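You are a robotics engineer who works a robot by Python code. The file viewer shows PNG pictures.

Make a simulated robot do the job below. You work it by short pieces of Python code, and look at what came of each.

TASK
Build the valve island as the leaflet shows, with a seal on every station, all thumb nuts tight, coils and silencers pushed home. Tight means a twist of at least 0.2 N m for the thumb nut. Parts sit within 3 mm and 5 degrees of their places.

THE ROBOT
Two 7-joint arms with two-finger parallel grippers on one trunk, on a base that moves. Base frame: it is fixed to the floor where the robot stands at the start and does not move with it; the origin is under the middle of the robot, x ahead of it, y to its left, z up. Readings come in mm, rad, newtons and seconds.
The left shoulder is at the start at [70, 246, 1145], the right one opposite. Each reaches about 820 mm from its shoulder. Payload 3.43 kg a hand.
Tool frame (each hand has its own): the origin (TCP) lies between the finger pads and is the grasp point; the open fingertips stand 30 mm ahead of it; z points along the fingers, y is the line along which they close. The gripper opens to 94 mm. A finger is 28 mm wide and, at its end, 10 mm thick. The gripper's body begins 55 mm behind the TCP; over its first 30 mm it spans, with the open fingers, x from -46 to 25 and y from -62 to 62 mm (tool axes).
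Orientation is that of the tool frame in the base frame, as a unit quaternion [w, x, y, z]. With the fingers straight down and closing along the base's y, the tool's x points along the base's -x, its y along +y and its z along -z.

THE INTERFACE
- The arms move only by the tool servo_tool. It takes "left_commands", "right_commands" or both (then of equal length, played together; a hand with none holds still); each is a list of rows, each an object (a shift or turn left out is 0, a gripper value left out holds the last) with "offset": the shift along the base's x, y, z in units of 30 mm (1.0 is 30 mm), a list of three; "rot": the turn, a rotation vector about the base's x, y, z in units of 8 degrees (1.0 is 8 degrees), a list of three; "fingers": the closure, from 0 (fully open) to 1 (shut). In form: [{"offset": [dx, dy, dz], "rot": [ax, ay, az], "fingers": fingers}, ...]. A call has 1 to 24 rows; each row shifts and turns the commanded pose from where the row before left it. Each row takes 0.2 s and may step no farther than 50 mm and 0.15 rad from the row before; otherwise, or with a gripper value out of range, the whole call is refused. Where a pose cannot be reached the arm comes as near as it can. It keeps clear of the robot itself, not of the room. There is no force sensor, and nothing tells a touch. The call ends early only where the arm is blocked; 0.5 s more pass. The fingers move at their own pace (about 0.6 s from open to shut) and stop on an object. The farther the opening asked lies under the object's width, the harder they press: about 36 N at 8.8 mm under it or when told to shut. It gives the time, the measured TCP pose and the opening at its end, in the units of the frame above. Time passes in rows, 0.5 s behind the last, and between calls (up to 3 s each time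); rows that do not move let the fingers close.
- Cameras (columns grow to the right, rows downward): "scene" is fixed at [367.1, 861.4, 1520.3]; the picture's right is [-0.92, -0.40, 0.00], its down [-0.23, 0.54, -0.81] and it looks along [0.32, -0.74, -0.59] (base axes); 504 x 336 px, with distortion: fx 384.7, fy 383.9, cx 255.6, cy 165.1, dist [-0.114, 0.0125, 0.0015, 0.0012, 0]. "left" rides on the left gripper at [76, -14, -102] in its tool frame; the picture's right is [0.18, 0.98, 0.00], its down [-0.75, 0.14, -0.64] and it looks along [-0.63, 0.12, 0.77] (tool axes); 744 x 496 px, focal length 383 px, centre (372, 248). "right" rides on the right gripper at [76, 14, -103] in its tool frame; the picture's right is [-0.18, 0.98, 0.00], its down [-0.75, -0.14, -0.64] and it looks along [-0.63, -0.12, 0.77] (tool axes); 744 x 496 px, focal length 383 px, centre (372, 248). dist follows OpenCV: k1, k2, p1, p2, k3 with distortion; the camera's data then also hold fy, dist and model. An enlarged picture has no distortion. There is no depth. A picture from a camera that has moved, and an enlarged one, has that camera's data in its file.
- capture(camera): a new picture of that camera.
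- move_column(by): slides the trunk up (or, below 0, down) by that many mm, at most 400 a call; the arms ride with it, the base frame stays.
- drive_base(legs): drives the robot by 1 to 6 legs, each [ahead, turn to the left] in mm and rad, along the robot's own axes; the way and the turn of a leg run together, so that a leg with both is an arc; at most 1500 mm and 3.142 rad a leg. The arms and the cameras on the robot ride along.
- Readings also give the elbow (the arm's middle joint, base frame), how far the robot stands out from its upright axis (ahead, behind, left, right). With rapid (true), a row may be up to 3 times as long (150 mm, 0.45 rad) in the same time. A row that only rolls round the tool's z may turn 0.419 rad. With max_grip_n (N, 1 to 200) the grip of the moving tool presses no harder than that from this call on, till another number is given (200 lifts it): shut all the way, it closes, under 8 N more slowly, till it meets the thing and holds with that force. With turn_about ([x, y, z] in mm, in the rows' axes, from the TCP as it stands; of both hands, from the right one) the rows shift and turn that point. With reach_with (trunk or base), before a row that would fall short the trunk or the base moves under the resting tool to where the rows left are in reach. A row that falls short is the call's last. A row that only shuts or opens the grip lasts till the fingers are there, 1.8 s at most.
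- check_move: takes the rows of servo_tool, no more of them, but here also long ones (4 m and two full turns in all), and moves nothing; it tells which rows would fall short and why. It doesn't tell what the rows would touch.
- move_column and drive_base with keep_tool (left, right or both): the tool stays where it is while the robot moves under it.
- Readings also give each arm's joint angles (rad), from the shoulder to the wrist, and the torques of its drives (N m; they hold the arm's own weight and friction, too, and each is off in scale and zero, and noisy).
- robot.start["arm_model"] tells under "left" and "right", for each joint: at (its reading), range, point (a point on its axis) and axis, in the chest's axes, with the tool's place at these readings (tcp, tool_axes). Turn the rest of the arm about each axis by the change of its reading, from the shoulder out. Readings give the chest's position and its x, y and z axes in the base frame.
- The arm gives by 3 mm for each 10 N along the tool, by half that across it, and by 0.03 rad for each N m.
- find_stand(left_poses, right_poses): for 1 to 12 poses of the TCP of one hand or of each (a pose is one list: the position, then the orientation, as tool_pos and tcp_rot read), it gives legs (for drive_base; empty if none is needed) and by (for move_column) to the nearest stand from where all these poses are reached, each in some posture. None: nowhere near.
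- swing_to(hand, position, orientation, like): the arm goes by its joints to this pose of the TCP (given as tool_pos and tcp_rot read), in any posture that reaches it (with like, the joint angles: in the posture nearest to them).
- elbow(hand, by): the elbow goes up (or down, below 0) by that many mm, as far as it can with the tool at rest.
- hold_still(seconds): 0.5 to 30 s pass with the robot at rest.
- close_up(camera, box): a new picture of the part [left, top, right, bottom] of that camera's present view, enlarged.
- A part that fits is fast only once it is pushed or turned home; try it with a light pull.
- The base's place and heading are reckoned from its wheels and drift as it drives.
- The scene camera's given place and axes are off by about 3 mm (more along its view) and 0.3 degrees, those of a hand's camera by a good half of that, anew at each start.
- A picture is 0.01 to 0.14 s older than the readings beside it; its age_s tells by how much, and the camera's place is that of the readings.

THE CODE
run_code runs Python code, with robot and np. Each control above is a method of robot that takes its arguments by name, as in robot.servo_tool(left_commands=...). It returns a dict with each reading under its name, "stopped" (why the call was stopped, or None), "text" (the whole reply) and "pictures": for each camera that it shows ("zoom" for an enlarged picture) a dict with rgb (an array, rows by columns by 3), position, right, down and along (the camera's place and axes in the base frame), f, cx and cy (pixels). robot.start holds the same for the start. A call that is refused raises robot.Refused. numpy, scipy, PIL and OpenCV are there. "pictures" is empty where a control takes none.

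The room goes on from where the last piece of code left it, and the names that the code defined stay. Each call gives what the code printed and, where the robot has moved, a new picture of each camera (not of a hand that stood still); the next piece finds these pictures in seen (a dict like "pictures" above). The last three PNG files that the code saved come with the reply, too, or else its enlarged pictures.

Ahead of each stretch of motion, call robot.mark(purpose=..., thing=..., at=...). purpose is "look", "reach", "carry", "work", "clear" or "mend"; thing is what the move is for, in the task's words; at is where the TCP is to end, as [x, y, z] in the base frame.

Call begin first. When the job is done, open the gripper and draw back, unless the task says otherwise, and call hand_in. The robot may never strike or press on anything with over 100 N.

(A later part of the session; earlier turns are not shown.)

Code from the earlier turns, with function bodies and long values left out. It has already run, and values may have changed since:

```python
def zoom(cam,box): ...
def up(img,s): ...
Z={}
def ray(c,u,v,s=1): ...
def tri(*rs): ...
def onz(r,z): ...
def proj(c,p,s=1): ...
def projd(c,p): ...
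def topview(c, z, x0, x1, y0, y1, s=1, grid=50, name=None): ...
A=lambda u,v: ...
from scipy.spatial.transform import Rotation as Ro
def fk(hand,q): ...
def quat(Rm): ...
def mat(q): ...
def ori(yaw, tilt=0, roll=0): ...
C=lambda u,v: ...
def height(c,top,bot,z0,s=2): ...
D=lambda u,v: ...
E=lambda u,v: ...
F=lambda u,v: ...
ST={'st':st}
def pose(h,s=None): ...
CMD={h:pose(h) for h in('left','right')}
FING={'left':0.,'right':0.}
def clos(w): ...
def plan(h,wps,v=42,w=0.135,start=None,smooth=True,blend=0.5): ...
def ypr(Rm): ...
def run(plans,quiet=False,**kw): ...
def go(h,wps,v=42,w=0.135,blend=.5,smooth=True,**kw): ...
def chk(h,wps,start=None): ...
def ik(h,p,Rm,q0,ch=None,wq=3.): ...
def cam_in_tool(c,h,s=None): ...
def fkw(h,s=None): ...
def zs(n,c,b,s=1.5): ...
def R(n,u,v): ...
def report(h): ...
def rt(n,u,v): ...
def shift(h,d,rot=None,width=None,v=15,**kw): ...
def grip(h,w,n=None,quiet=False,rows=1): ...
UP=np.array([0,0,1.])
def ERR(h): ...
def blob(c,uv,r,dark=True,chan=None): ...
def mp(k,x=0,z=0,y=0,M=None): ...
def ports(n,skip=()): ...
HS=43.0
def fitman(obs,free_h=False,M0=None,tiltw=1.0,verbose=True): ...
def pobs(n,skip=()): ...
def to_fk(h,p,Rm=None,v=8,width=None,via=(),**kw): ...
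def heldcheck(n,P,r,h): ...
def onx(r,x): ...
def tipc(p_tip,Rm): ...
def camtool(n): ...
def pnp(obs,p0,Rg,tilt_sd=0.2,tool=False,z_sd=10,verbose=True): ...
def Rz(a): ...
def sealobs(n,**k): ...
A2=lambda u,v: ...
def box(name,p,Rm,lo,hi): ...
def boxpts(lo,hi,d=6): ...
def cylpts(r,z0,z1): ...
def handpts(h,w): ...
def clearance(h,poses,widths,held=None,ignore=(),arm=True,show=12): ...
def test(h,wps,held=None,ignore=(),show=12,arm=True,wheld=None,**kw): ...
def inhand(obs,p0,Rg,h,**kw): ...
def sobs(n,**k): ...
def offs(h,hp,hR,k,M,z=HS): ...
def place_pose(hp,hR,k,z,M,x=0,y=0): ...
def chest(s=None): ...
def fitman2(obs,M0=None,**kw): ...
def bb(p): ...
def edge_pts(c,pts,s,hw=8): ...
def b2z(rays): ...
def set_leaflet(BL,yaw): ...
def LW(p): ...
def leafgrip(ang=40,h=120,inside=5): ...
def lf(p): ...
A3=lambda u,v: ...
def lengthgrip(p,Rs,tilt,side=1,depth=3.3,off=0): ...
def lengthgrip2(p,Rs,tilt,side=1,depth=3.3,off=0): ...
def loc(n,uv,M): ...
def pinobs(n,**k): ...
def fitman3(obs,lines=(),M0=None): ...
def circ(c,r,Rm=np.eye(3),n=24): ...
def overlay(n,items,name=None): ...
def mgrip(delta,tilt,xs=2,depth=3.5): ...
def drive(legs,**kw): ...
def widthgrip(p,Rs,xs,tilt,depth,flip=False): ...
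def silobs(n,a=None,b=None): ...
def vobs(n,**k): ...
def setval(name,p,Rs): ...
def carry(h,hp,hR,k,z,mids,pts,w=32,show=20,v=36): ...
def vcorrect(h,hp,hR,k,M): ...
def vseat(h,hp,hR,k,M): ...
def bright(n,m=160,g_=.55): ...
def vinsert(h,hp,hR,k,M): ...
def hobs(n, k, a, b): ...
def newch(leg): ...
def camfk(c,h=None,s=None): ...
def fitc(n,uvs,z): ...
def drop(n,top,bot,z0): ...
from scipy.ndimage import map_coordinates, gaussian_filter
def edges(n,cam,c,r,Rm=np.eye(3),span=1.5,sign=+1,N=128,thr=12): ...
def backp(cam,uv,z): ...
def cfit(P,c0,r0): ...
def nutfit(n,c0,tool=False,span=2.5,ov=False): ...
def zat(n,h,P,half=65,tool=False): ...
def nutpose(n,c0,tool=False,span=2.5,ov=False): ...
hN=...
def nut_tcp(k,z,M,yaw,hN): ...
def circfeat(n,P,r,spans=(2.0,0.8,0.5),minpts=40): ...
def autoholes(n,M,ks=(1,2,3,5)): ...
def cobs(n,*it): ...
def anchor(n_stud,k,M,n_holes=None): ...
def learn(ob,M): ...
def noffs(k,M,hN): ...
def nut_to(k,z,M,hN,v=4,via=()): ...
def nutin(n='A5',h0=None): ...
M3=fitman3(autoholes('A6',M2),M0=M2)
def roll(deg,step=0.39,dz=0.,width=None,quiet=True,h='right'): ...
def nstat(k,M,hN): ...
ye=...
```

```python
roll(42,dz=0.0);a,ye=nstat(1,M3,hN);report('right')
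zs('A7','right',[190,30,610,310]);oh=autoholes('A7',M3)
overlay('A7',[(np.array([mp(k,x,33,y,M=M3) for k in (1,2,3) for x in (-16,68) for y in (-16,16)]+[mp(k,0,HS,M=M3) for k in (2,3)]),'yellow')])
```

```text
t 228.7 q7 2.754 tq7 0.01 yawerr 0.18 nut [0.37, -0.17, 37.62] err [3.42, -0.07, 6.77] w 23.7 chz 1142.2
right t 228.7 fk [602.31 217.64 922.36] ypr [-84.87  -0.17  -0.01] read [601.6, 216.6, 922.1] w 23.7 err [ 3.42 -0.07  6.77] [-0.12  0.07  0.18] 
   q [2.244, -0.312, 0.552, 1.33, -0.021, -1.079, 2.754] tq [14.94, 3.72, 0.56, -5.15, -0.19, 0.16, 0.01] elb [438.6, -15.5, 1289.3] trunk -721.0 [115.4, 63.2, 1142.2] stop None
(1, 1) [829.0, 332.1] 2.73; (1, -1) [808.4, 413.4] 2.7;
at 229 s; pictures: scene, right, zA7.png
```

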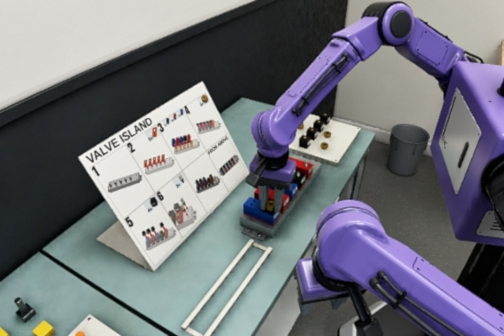

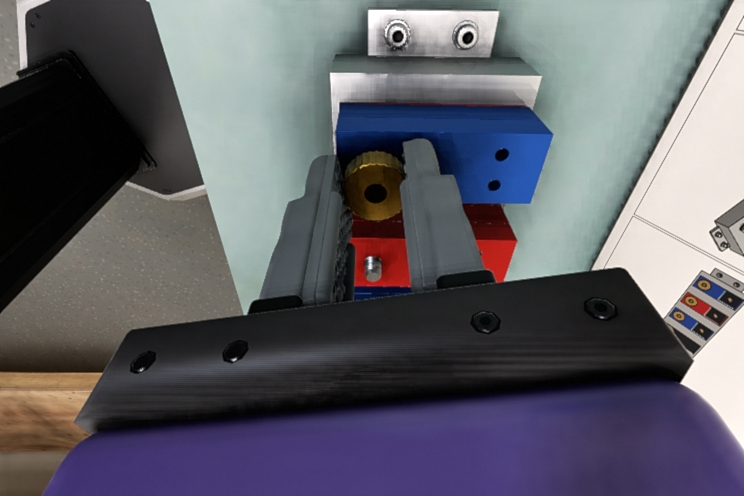

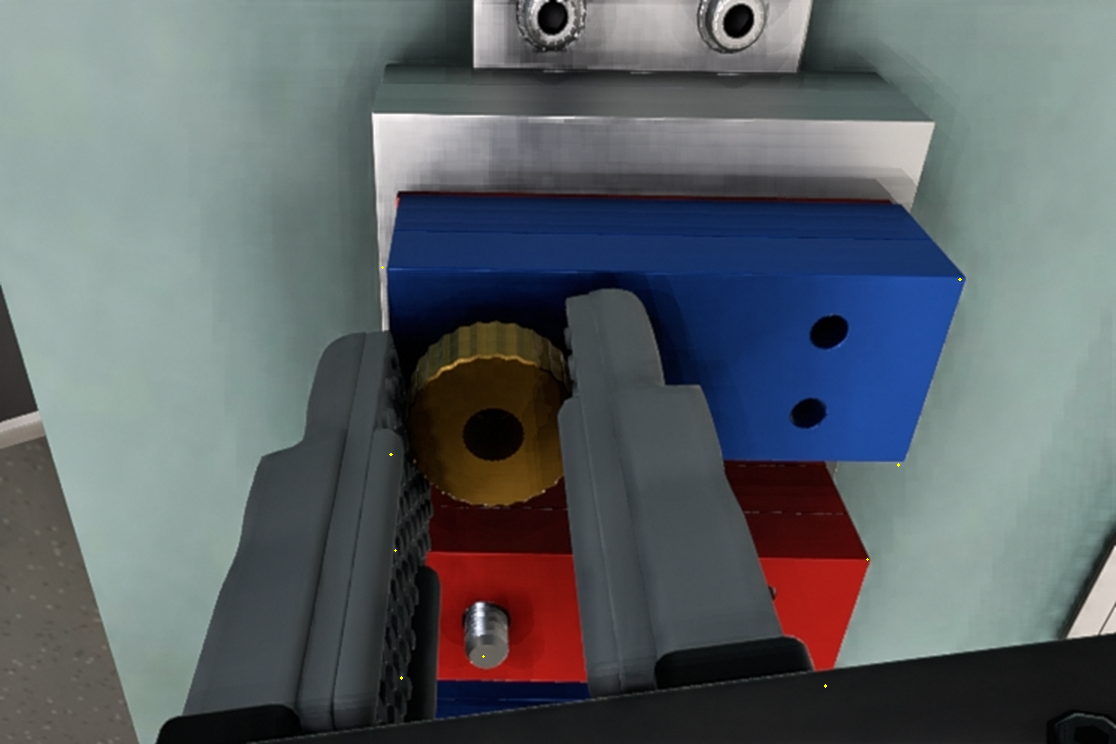

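```python
def nutz(n,k,M,uv=None,hN_=None):
    cam=camfk(Z[n]);p,Rm=fkw('right',Z[n]['st']);c=p+Rm@(hN if hN_ is None else hN_)
    for sp in (1.5,0.8,0.5):
        e=edges(n,cam,c,4.3,span=sp,thr=3);x,m,kk=cfit(backp(cam,e,c[2]),c,4.3);c[:2]=x[:2]
    o=M['R'].T@(cam['position']-mp(k,M=M));d=M['R'].T@(c-cam['position']);t=-(o[:2]@d[:2])/(d[:2]@d[:2]);P=o+t*d
    print(n,'nut bottom over valve',round(P[2]-14-33,2),'side miss',np.round(P[:2],2).tolist(),'r',round(x[2],2),kk);return P[2]-47
Ma=fitman3(autoholes('A6',M3)+sobs('A6',s2=(287,718))+cobs('A6',(1,-15.7,16,(92,299)),(1,68.4,16.4,(781,189)),(1,68.4,-15.6,(750,423))),M0=M3);nutz('A6',1,Ma)
Mb=fitman3(oh+sobs('A7',s2=(487,654.5))+cobs('A7',(1,-15.7,16,(387,267)),(1,68.4,16.4,(965,277)),(1,68.4,-15.6,(905,461))),M0=M3);nutz('A7',1,Mb)
noffs(1,Mb,hN)
```

```text
(1, 1) [623.6, 284.1] 2.75; (1, -1) [617.8, 384.3] 2.73; (2, 1) [604.0, 608.8] 2.68; (2, -1) [599.9, 676.2] 2.66; 
fit [-0.11 -0.1  -0.01  0.07  0.02  0.17] res [-1.4, 0.3, -1.1, -0.2, 0.4, -0.7, 0.4, -0.6, -0.5, 6.7, 1.0, -0.5, 1.6, -0.4, -0.4, 1.6] sd [0.09 0.17 0.25 0.13 0.17 0.08]
A6 nut bottom over valve 6.53 side miss [0.03, -0.0] r 4.32 128
fit [ 0.62 -0.05 -0.36  0.13 -0.12  0.05] res [-0.8, -0.4, -0.9, -1.3, -0.5, 0.6, 2.7, 0.5, 3.5, -0.7, -0.4, 2.2] sd [0.11 0.24 0.29 0.21 0.19 0.1 ]
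A7 nut bottom over valve 5.53 side miss [0.0, 0.0] r 4.3 128
nut bottom at [-0.18, -0.1, 37.98] tilt [-0.6, 0.17] errz 6.77
at 229 s; pictures: none, as the robot has not moved
```

```python
def rollrows(p,Rm,deg,dz,f,step=0.40):
    n=int(np.ceil(abs(np.radians(deg))/step));rows=[];path=[];a=np.radians(deg)/n;ax=Rm[:,2]
    for i in range(n):
        Rm=Ro.from_rotvec(ax*a).as_matrix()@Rm;p=p+UP*dz/n
        rows.append({'offset':[0,0,float(dz/n/30)],'rot':[float(x) for x in ax*a/np.radians(8)],'fingers':float(f)});path.append((p,Rm))
    return rows,path
def backstroke(deg=360,lift=0.,w=32):
    p,Rm=CMD['right'];rows=[];path=[]
    if lift: p=p+UP*lift;rows.append({'offset':[0,0,lift/30],'fingers':clos(w)});path.append((p,Rm))
    rows.append({'offset':[0,0,0],'fingers':clos(w)});path.append((p,Rm))
    r,pa=rollrows(p,Rm,-deg,0,clos(w));return run({'right':(rows+r,path+pa)},quiet=True)
r,pa=rollrows(*CMD['right'],-360,0,clos(32));print(robot.check_move(right_commands=r)['text'])
backstroke(360,lift=2.0);nstat(1,M3,hN);report('right')
zat('A5','right',(0,0,19),66,tool=True);nutpose('A5',hN,tool=True)
```

```text
every row is in reach
t 232.9 q7 -2.763 tq7 -0.07 yawerr 0.09 nut [-0.45, -0.94, 35.22] err [2.66, -0.67, 2.37] w 31.6 chz 1137.5
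right t 232.9 fk [601.55 217.04 919.96] ypr [-84.95  -0.06  -0.23] read [601.0, 216.4, 921.7] w 31.6 err [ 2.66 -0.67  2.37] [-0.25  0.29  0.09] 
   q [1.47, 0.124, 1.618, 1.332, -1.049, -1.925, -2.763] tq [19.07, -1.86, 8.86, -0.17, 0.06, 0.12, -0.07] elb [520.9, -112.2, 1111.4] trunk -721.0 [115.6, 62.4, 1137.5] stop None
A5 bore [-0.159, -0.217, 4.419] 0.032 102 rim [-0.234, -0.198, 12.429] 0.123 335 z 18.68
  nut top by bore [1.13, -0.0, 16.6] rim 12.22
at 233 s; pictures: scene, right, zA5.png
```

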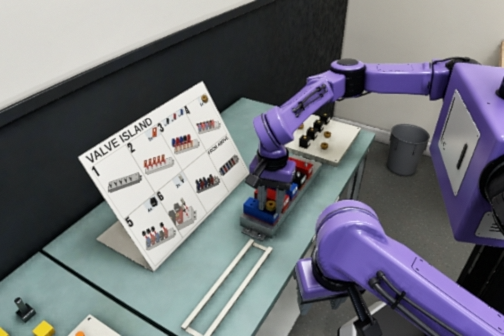

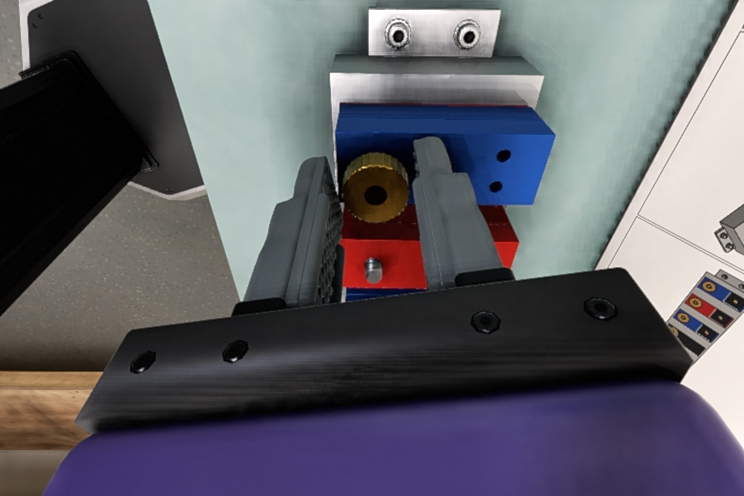

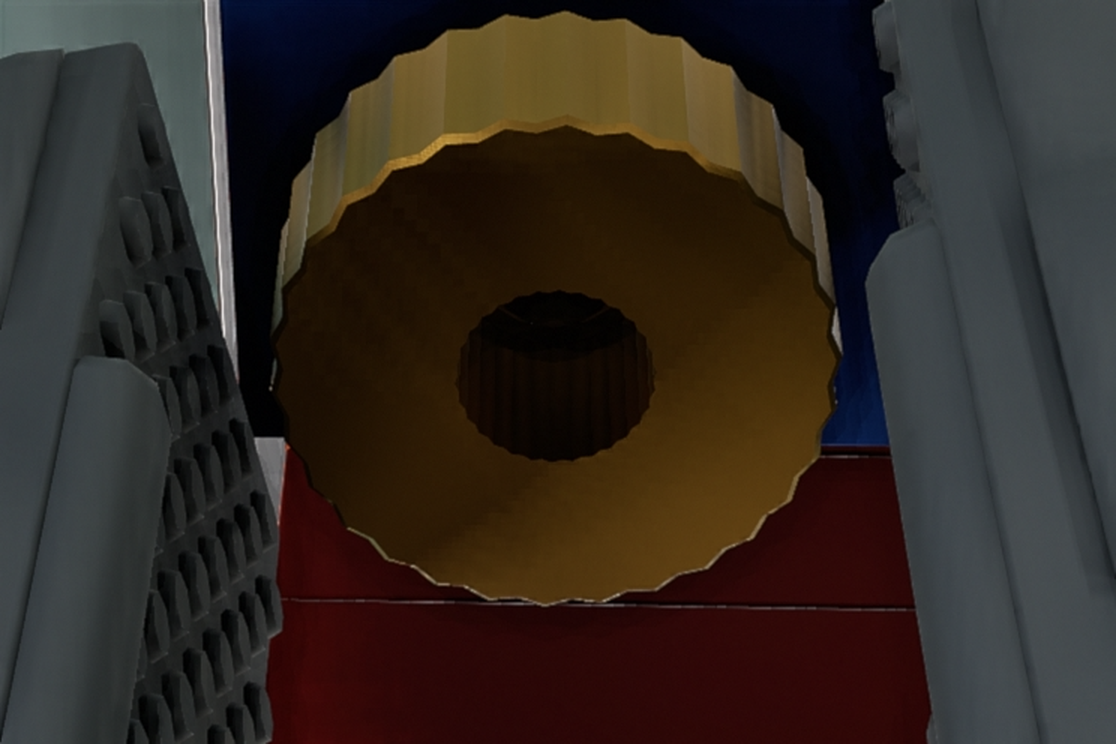

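```python
def stroke(parts,dz_per_turn=-1.0,k=1,M=None,lim=0.17):
    tot=0
    for d in parts:
        roll(d,step=0.40,dz=dz_per_turn*d/360);tot+=d;a,ye=nstat(k,M,hN)
        if abs(ST['st']['right_joint torques'][6])>lim: print('torque after',tot);return tot,True
    return tot,False
grip('right',0,200,quiet=True)
print(stroke([135,115,110],k=1,M=M3))
zs('A8','right',[190,30,610,310]);oh=autoholes('A8',Mb);c=nutin()
```

```text
t 235.2 q7 -0.572 tq7 0.02 yawerr -0.15 nut [0.44, -0.81, 35.82] err [2.62, 0.36, 3.36] w 23.5 chz 1140.2
t 237.0 q7 1.208 tq7 0.02 yawerr -0.33 nut [0.1, -1.16, 35.92] err [3.22, -0.03, 3.78] w 23.4 chz 1140.9
t 238.4 q7 2.758 tq7 -0.01 yawerr -0.16 nut [0.17, -1.08, 34.35] err [3.07, -0.98, 2.5] w 23.4 chz 1141.0
(360, False)
(1, 1) [834.2, 338.6] 2.73; (1, -1) [813.4, 420.9] 2.71; 
A5 bore [-0.338, -0.252, 4.418] 0.032 126 rim [-0.418, -0.273, 12.375] 0.127 253 z 18.68
  if x unchanged: z 16.72 y -0.05
at 238 s; pictures: scene, right, zA8.png, zA5.png
```

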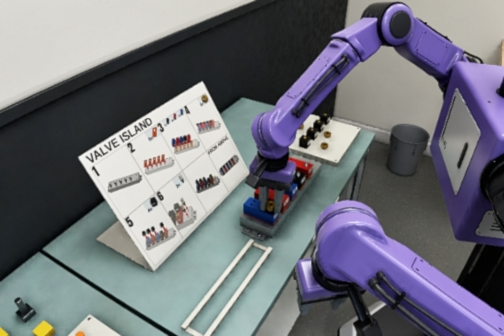

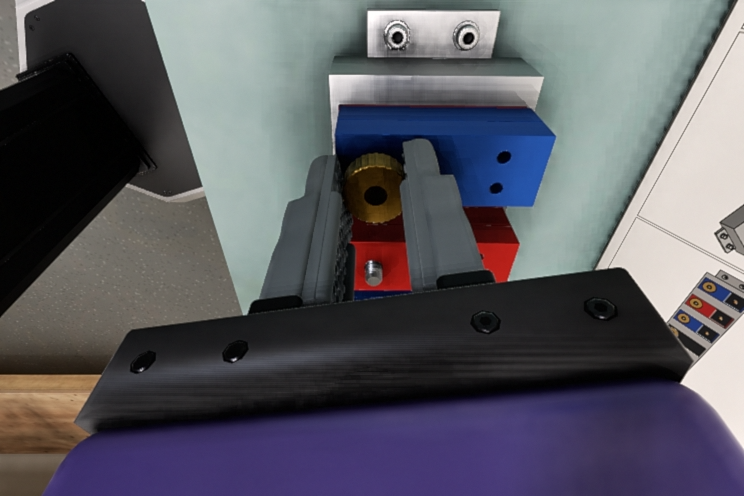

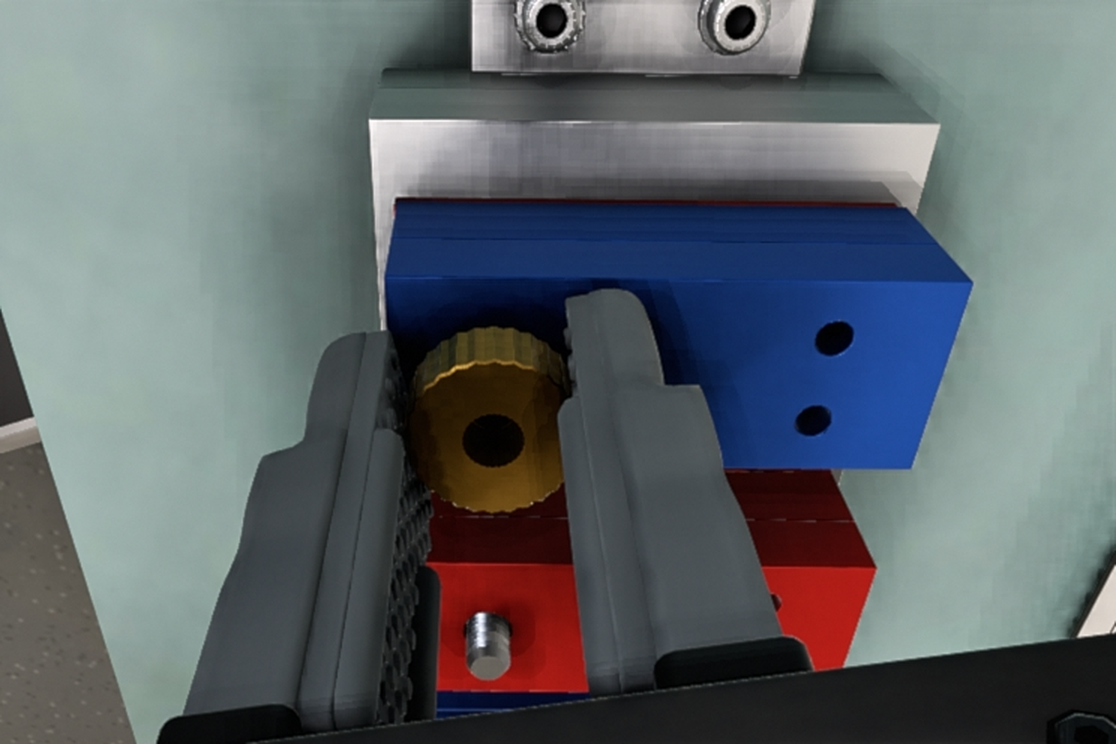

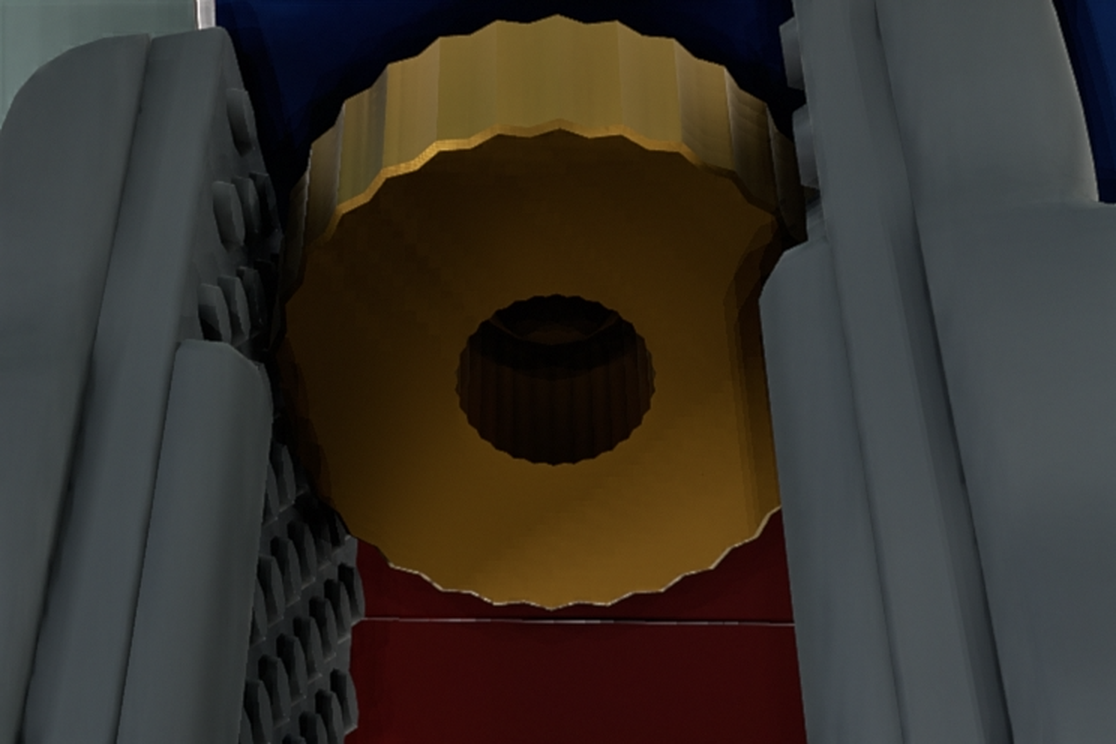

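```python
Mc=fitman3(oh+sobs('A8',s2=(488.5,666))+cobs('A8',(1,-15.7,16,(385,275)),(1,68.4,16.4,(973,282)),(1,68.4,-15.6,(912,468))),M0=Mb);nutz('A8',1,Mc,hN_=np.array([0.8,0,16.7]))
def studdepth(n,c,save=True):
    """depth of stud top under the nut's top, from the stud top's far edge seen in the bore (tool frame)"""
    cam=camtool(n);g=gaussian_filter(Z[n]['rgb'].astype(float).sum(2),0.8);o=cam['position'];ph=np.arctan2(c[1]-o[1],c[0]-o[0])
    an=ph+np.linspace(-0.6,0.6,25);ds=np.arange(2,12,0.05);sc=[]
    for d in ds:
        P=lambda r:proj(cam,np.c_[c[0]+r*np.cos(an),c[1]+r*np.sin(an),np.full(25,c[2]+d)])
        a,b=P(2.9),P(3.15);sc.append((map_coordinates(g,[a[:,1]-.5,a[:,0]-.5],order=1)-map_coordinates(g,[b[:,1]-.5,b[:,0]-.5],order=1)).mean())
    sc=np.array(sc);i=np.argsort(-np.abs(sc))[:1];print('stud top depth',ds[i],sc[i])
    if save:
        u,v=proj(cam,c);im=Z[n]['rgb'][int(v)-80:int(v)+80,int(u)-100:int(u)+100].astype(float);up(np.clip((im/255)**0.5*400,0,255).astype(np.uint8),4).save('bore.png')
    return ds[i[0]]
studdepth('A5',c)
```

```text
fit [-0.26 -0.71 -0.21  0.05 -0.1  -0.01] res [-0.7, -0.5, -0.6, -1.4, -0.6, 0.3, 1.4, 0.9, 3.1, -0.6, -0.4, 3.0] sd [0.1  0.2  0.24 0.17 0.17 0.09]
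A8 nut bottom over valve 4.31 side miss [0.03, 0.0] r 4.3 128
stud top depth [11.95] [24.08]
at 238 s; pictures: bore.png
```

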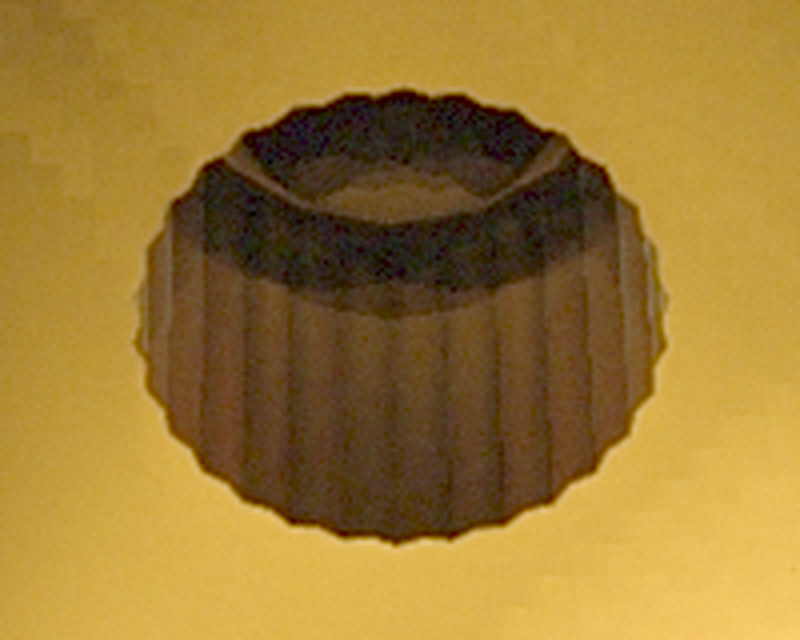

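```python
backstroke(360,lift=1.2);grip('right',0,200,quiet=True)
print(stroke([360],k=1,M=Mc))
backstroke(360,lift=1.2);grip('right',0,200,quiet=True)
print(stroke([360],k=1,M=Mc))
zs('A9','right',[190,30,610,310]);oh=autoholes('A9',Mc);c=nutin()
```

```text
t 247.0 q7 2.78 tq7 -0.06 yawerr -0.11 nut [-0.65, 0.06, 33.43] err [2.62, -0.61, 0.8] w 23.9 chz 1139.4
(360, False)
t 255.4 q7 2.793 tq7 0.09 yawerr -0.18 nut [-0.02, -0.67, 33.77] err [3.2, -1.23, 0.96] w 23.1 chz 1139.7
(360, False)
(1, 1) [835.1, 336.2] 2.72; (1, -1) [814.1, 418.8] 2.68; 
A5 bore [1.532, -0.054, 4.338] 0.03 126 rim [1.449, -0.077, 12.16] 0.127 250 z 18.68
  if x unchanged: z 19.76 y -0.17
at 255 s; pictures: scene, zA9.png, zA5.png
```

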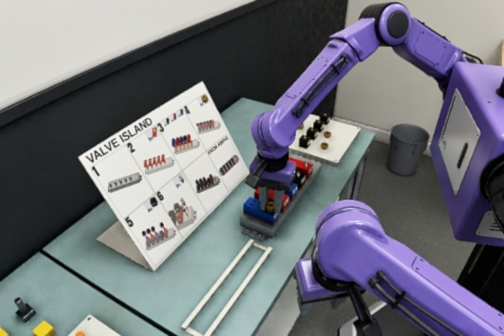

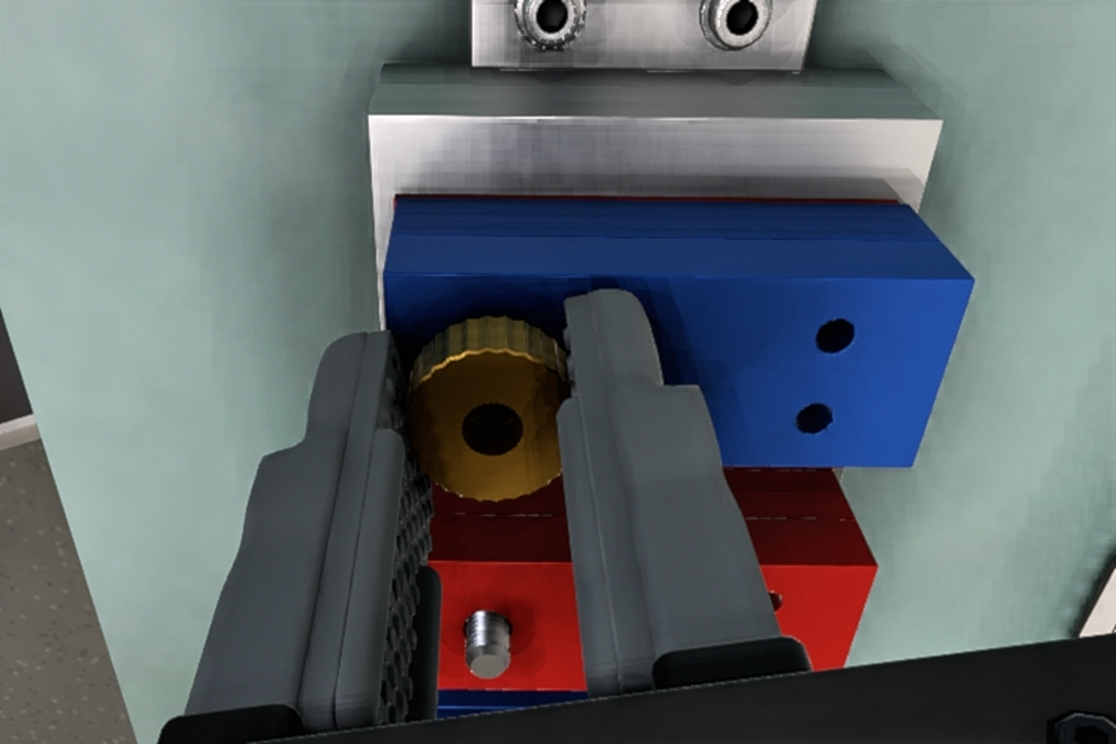

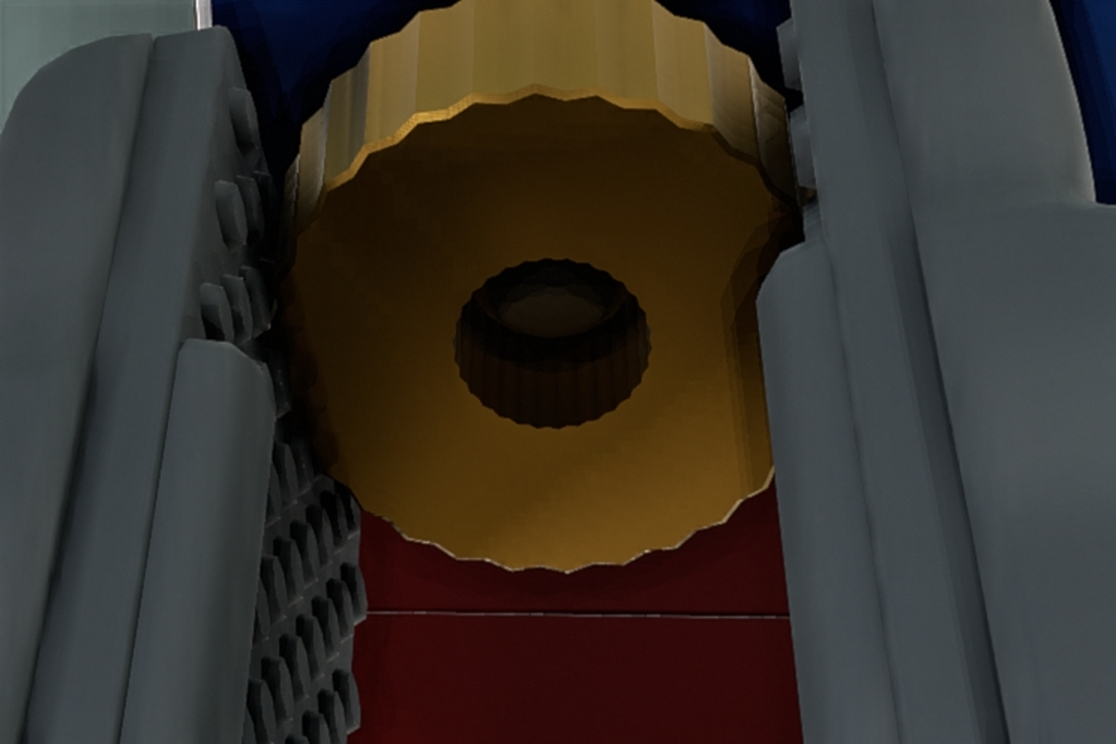

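```python
Md=fitman3(oh+sobs('A9',s2=(489,664.5))+cobs('A9',(1,-15.7,16,(384,271)),(1,68.4,16.4,(974,279)),(1,68.4,-15.6,(913,467))),M0=Mc);nutz('A9',1,Md,hN_=np.array([0.8,0,19.5]))
def sdepth(n,c,uv,r=3.0):
    o,d=rt(n,*uv);dd=d[:2]/np.linalg.norm(d[:2]);t=((c[:2]-o[:2])@dd+r)/np.linalg.norm(d[:2]);return (o+t*d)[2]-c[2]
print(sdepth('A5',c,(554,339)), 'prev',sdepth('A5',np.array([0.88,-.05,16.72]),(556,345)))
report('right')
```

```text
fit [ 0.06  0.06 -0.85 -0.08 -0.01  0.04] res [-0.6, -0.7, -0.5, -1.5, -2.1, -0.1, 1.1, 3.8, 4.6, -0.2, -0.1, 0.9] sd [0.09 0.25 0.26 0.19 0.15 0.13]
A9 nut bottom over valve 1.76 side miss [-0.0, -0.0] r 4.32 128
5.433163253849656 prev 7.909385500493798
right t 255.4 fk [602.09 216.47 917.94] ypr [-85.22   0.11   0.02] read [601.7, 216.2, 918.8] w 23.1 err [ 3.2  -1.23  0.96] [-0.39  0.02 -0.18] 
   q [2.227, -0.291, 0.576, 1.332, -0.072, -1.087, 2.793] tq [17.18, 4.47, 2.4, -7.68, 0.06, 0.29, 0.09] elb [444.1, -20.5, 1288.2] trunk -721.0 [116.4, 62.2, 1139.7] stop None
at 255 s; pictures: none, as the robot has not moved
```

```python
backstroke(360,lift=-1.0);grip('right',0,200,quiet=True)
print(stroke([270,90],dz_per_turn=-1.25,k=1,M=Md))
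c=nutin()
```

```text
t 263.0 q7 1.515 tq7 0.16 yawerr -0.13 nut [-1.45, -0.6, 33.43] err [2.43, -0.22, 1.69] w 23.9 chz 1140.5
t 264.3 q7 2.794 tq7 0.2 yawerr 0.13 nut [0.14, -0.87, 31.84] err [3.33, -1.31, 0.43] w 23.9 chz 1139.6
torque after 360
(360, True)
A5 bore [-0.288, -0.323, 4.43] 0.032 127 rim [-0.361, -0.338, 12.402] 0.11 249 z 18.68
  if x unchanged: z 16.8 y -0.13
at 264 s; pictures: scene, zA5.png
```

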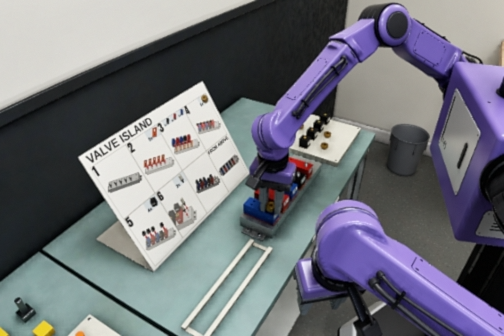

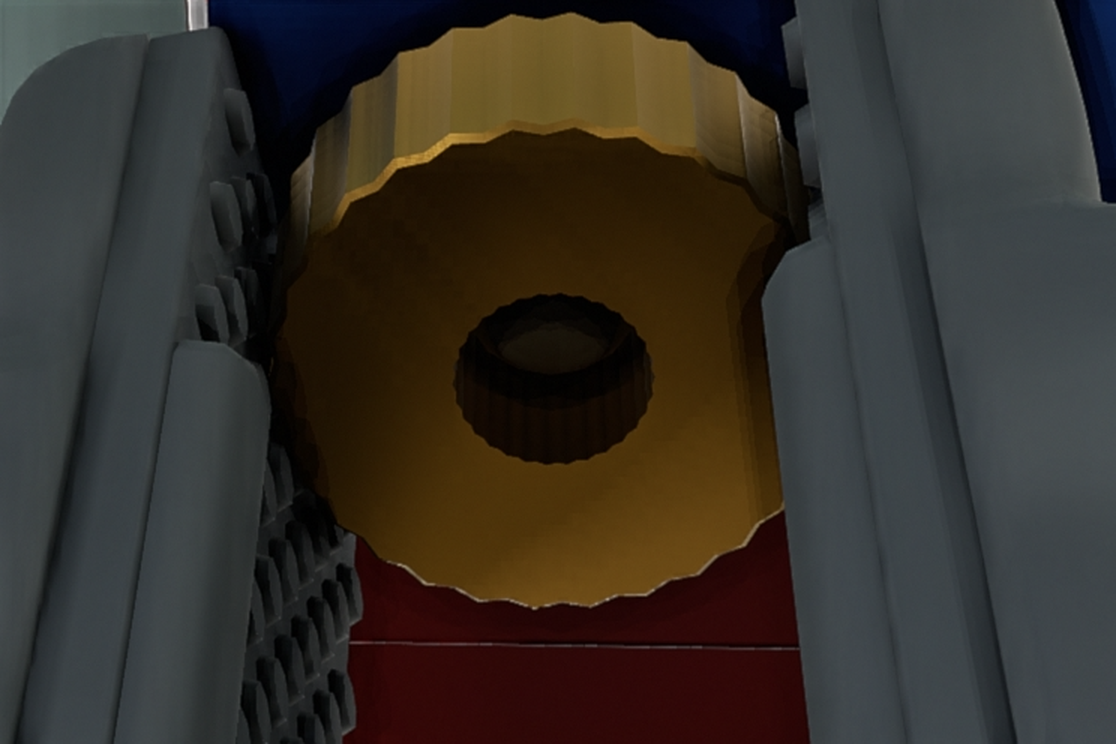

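```python
studdepth('A5',c);print(sdepth('A5',c,(554,374)))
zs('A10','right',[190,30,610,310]);oh=autoholes('A10',Md)
print(robot.start['text'][:3000])
```

```text
stud top depth [5.4] [23.11]
5.343091722024909
(1, 1) [839.1, 348.6] 2.74; (1, -1) [816.5, 431.3] 2.71; 
time: 0.0
left_tool_pos: [324.5, 154.1, 1104.7]
left_tcp_rot: [0.0, 0.0, 1.0, 0.0]
left_grip_width: 94.0
left_joint angles: [2.463, 0.951, 1.213, 2.313, 1.602, 1.868, -2.477]
left_joint torques: [7.93, -3.39, 5.38, -4.9, -0.02, 0.12, -0.09]
left_elbow: [198.4, 465.4, 1287.9]
right_tool_pos: [373.4, -202.0, 1141.2]
right_tcp_rot: [0.001, -0.001, 1.0, 0.001]
right_grip_width: 94.1
right_joint angles: [2.892, 0.829, 0.723, 2.121, -0.229, -1.773, 1.428]
right_joint torques: [9.96, -4.3, 6.14, -6.2, 0.0, 0.12, -0.03]
right_elbow: [142.6, -449.0, 1342.4]
trunk travel left (down, up): [-725.0, 115.0]
robot x, y, heading: [-1.6, -6.3, -0.001]
stands out: [428.0, 272.0, 536.0, 524.0]
chest position: [-0.7, -0.6, 1146.6]
chest axes: [[1.0, 0.0, -0.0001], [0.0, 1.0, 0.0], [0.0001, 0.0, 1.0]]
at 264 s; pictures: bore.png, zA10.png
```

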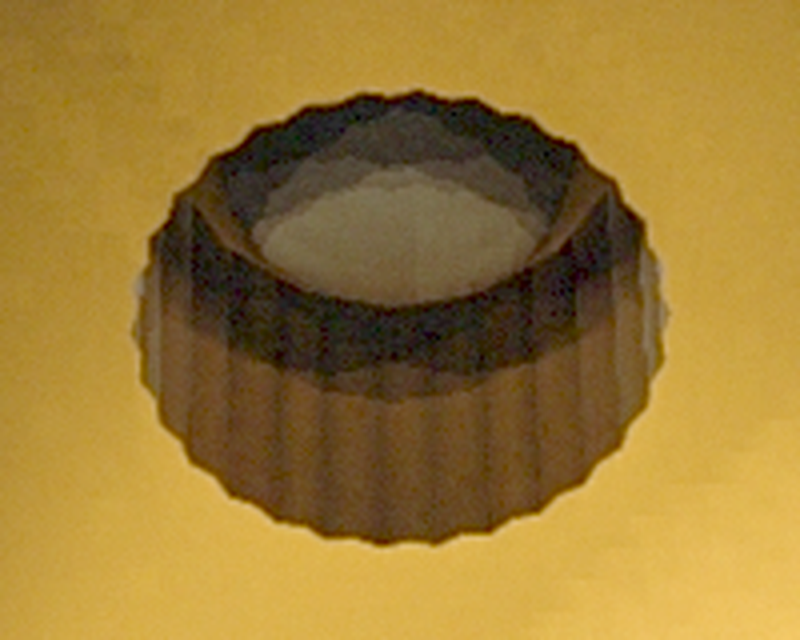

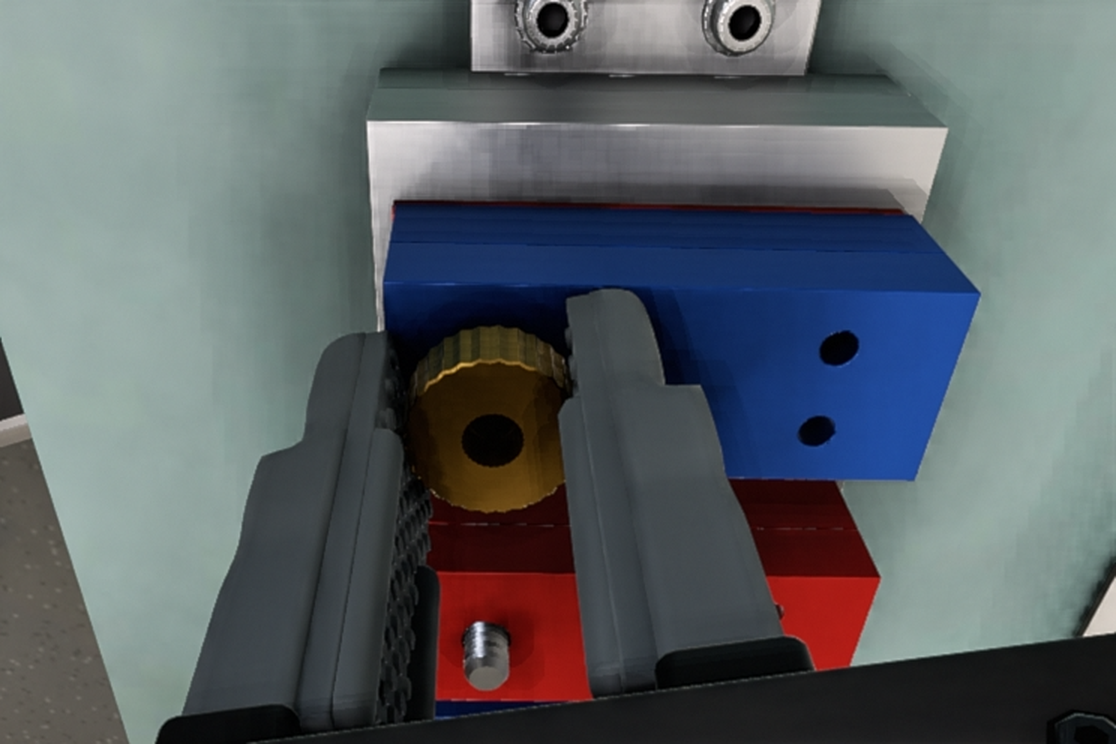

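```python
def knurl(n,c):
    cam=camtool(n);e=edges(n,cam,c,4.345,span=0.5,N=360,thr=2);P=backp(cam,e,c[2]);x,m,k=cfit(P,c,4.3)
    e=edges(n,cam,np.r_[x[:2],c[2]],x[2]/4.345*12.3,span=0.7,N=720,thr=3);P=backp(cam,e,c[2])[:,:2]-x[:2]
    a=np.arctan2(P[:,1],P[:,0]);r=np.linalg.norm(P,axis=1);m=(np.abs(np.abs(a)-np.pi)<0.6)&(np.abs(r-np.median(r))<0.5);out={}
    for N in (28,30,32,36):
        zc=((r[m]-r[m].mean())*np.exp(1j*N*a[m])).mean();out[N]=(round(abs(zc),3),round(np.degrees(np.angle(zc))/N,2))
    return out
print(knurl('A5',c))
for i in range(3):
    roll(3);nstat(1,Md,hN);c=nutin();print(knurl('A5',c))
```

```text
{28: (np.float64(0.067), np.float64(2.39)), 30: (np.float64(0.077), np.float64(2.26)), 32: (np.float64(0.052), np.float64(2.09)), 36: (np.float64(0.017), np.float64(-2.96))}
t 264.9 q7 2.833 tq7 0.16 yawerr 0.39 nut [-0.32, -0.62, 31.88] err [2.89, -0.95, 0.47] w 23.9 chz 1139.6
A5 bore [-0.738, -0.294, 4.431] 0.031 128 rim [-0.815, -0.307, 12.399] 0.115 252 z 18.68
  if x unchanged: z 16.09 y -0.02
{28: (np.float64(0.063), np.float64(-0.36)), 30: (np.float64(0.07), np.float64(-0.33)), 32: (np.float64(0.049), np.float64(-0.31)), 36: (np.float64(0.01), np.float64(4.85))}
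t 265.4 q7 2.875 tq7 0.11 yawerr 0.3 nut [-0.18, 0.65, 32.65] err [3.09, 0.25, 1.23] w 23.1 chz 1139.6
A5 bore [-1.178, -0.315, 4.428] 0.032 128 rim [-1.247, -0.373, 12.412] 0.12 255 z 18.68
  if x unchanged: z 15.4 y 0.03
{28: (np.float64(0.066), np.float64(-3.88)), 30: (np.float64(0.077), np.float64(-3.53)), 32: (np.float64(0.052), np.float64(-3.24)), 36: (np.float64(0.015), np.float64(2.24))}
t 266.2 q7 2.913 tq7 0.17 yawerr 0.33 nut [0.4, 0.07, 32.58] err [3.59, -0.4, 1.17] w 23.2 chz 1139.6
A5 bore [-0.623, -0.334, 4.428] 0.034 128 rim [-0.698, -0.405, 12.405] 0.112 270 z 18.68
  if x unchanged: z 16.27 y -0.08
{28: (np.float64(0.066), np.float64(6.07)), 30: (np.float64(0.073), np.float64(5.6)), 32: (np.float64(0.048), np.float64(5.19)), 36: (np.float64(0.015), np.float64(-0.31))}
at 266 s; pictures: scene, right, zA5.png
```

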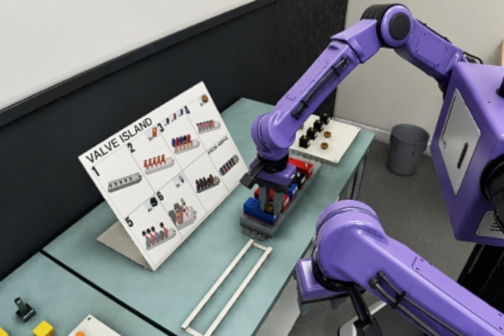

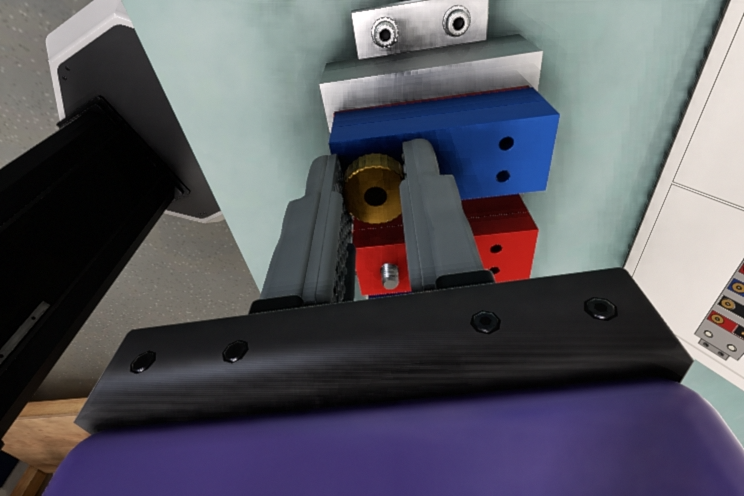

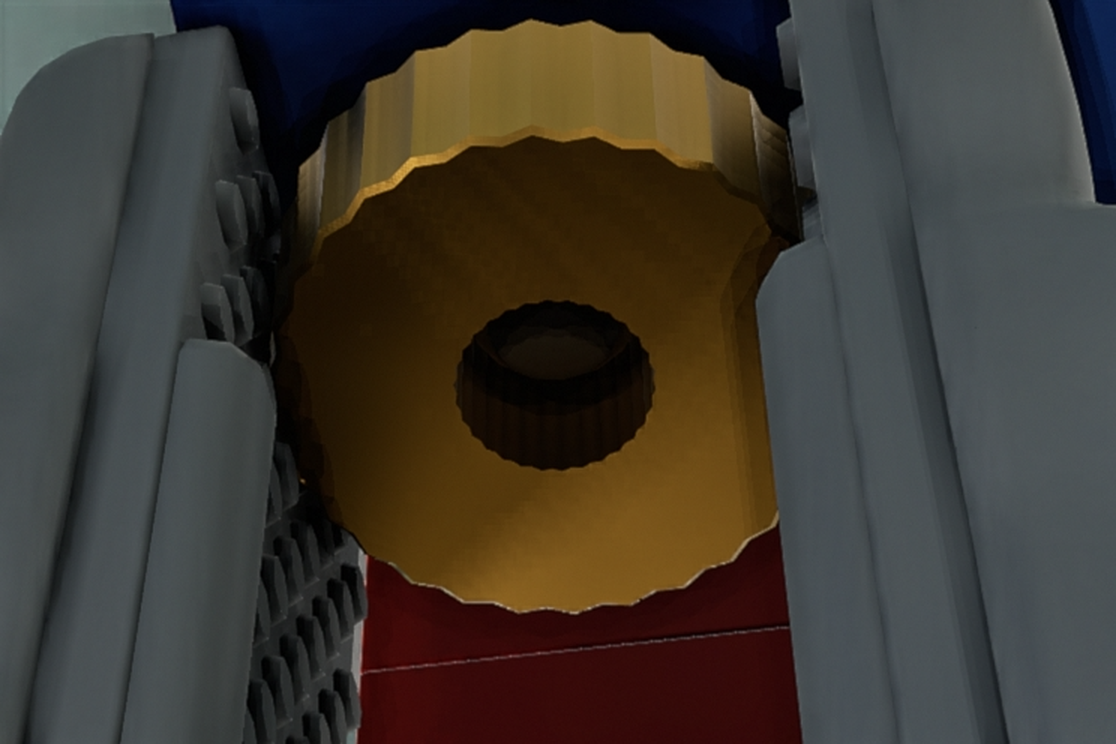

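```python
for i in range(3):
    s=robot.hold_still(seconds=0.5);ST['st']=s;nstat(1,Md,hN);print(s['right_joint torques'],s['right_joint angles'])
c=nutin();print(knurl('A5',c)[30])
print(s['text'])
```

```text
t 266.7 q7 2.916 tq7 0.12 yawerr 0.09 nut [0.09, 0.23, 32.58] err [3.34, -0.23, 1.17] w 23.2 chz 1139.6
[17.39, 4.63, 2.12, -7.49, 0.02, 0.07, 0.12] [2.236, -0.318, 0.548, 1.326, -0.026, -1.077, 2.916]
t 267.2 q7 2.916 tq7 0.11 yawerr 0.09 nut [0.09, 0.23, 32.58] err [3.34, -0.23, 1.17] w 23.2 chz 1139.6
[17.72, 4.4, 2.06, -7.11, -0.1, 0.58, 0.11] [2.236, -0.318, 0.548, 1.326, -0.026, -1.077, 2.916]
t 267.7 q7 2.916 tq7 0.11 yawerr 0.16 nut [-0.81, -0.21, 31.97] err [2.45, -0.51, 0.54] w 23.2 chz 1139.7
[17.8, 4.89, 2.38, -7.04, 0.04, 0.18, 0.11] [2.236, -0.319, 0.548, 1.328, -0.026, -1.077, 2.916]
A5 bore [-0.645, -0.329, 4.429] 0.032 128 rim [-0.72, -0.425, 12.404] 0.112 269 z 18.68
  if x unchanged: z 16.23 y -0.07
(np.float64(0.076), np.float64(5.38))
time: 267.7
left_tool_pos: [411.3, 490.8, 1001.1]
left_tcp_rot: [0.114, 0.468, 0.874, -0.062]
left_grip_width: 41.4
left_joint angles: [2.168, 1.737, 1.157, 2.224, 1.154, 1.906, 1.862]
left_joint torques: [5.57, -6.59, 7.02, -0.32, 0.11, 0.05, -0.09]
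left_elbow: [62.8, 598.5, 1121.6]
right_tool_pos: [601.9, 217.4, 916.7]
right_tcp_rot: [0.002, 0.732, 0.682, -0.002]
right_grip_width: 23.2
right_joint angles: [2.236, -0.319, 0.548, 1.328, -0.026, -1.077, 2.916]
right_joint torques: [17.8, 4.89, 2.38, -7.04, 0.04, 0.18, 0.11]
right_elbow: [436.6, -13.8, 1286.7]
trunk travel left (down, up): [-721.0, 119.0]
robot x, y, heading: [116.9, 64.3, 0.211]
stands out: [565.0, 272.0, 604.0, 315.0]
chest position: [115.7, 63.0, 1139.7]
chest axes: [[0.9782, 0.2077, 0.0], [-0.2077, 0.9782, -0.0002], [0.0, 0.0002, 1.0]]
at 268 s; pictures: scene, zA5.png
```

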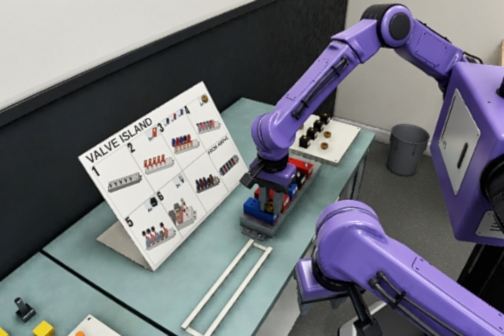

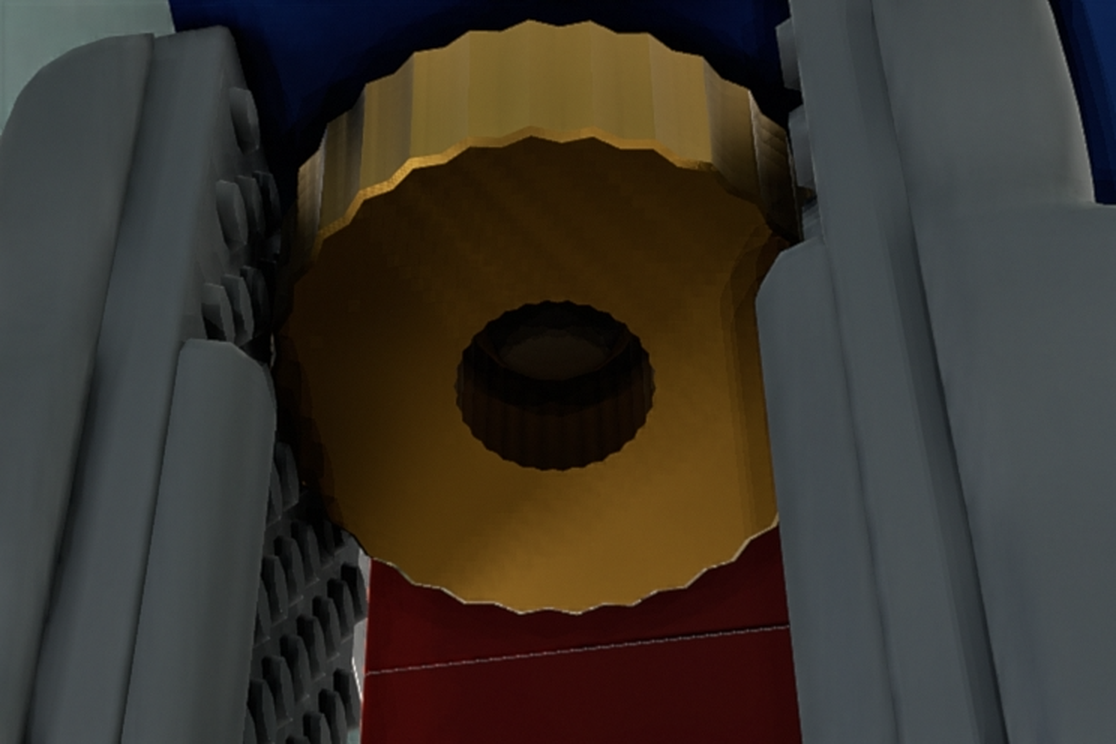

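```python
for i in range(4):
    roll(0.4,step=0.004);nstat(1,Md,hN);c=nutin();print(knurl('A5',c)[30])
    if ST['st']['right_joint torques'][6]>0.45: break
```

```text
t 268.2 q7 2.918 tq7 0.14 yawerr 0.35 nut [0.57, -0.36, 32.22] err [3.72, -0.81, 0.82] w 23.2 chz 1139.6
A5 bore [-0.654, -0.326, 4.428] 0.032 128 rim [-0.728, -0.413, 12.406] 0.112 264 z 18.68
  if x unchanged: z 16.22 y -0.07
(np.float64(0.076), np.float64(5.31))
t 268.7 q7 2.923 tq7 0.16 yawerr 0.49 nut [-0.3, 0.01, 31.87] err [2.92, -0.34, 0.45] w 23.2 chz 1139.6
A5 bore [-0.691, -0.322, 4.43] 0.031 128 rim [-0.769, -0.411, 12.411] 0.11 262 z 18.68
  if x unchanged: z 16.16 y -0.06
(np.float64(0.077), np.float64(5.06))
t 269.2 q7 2.927 tq7 0.18 yawerr 0.52 nut [0.11, 0.07, 32.65] err [3.31, -0.36, 1.24] w 23.2 chz 1139.6
A5 bore [-0.728, -0.322, 4.427] 0.031 128 rim [-0.798, -0.395, 12.404] 0.115 266 z 18.68
  if x unchanged: z 16.1 y -0.05
(np.float64(0.076), np.float64(4.91))
t 269.8 q7 2.937 tq7 0.19 yawerr 0.32 nut [-0.62, 0.19, 32.2] err [2.6, -0.1, 0.78] w 23.2 chz 1139.6
A5 bore [-0.83, -0.311, 4.427] 0.028 128 rim [-0.902, -0.362, 12.398] 0.115 261 z 18.68
  if x unchanged: z 15.94 y -0.02
(np.float64(0.075), np.float64(4.22))
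at 270 s; pictures: scene, zA5.png
```

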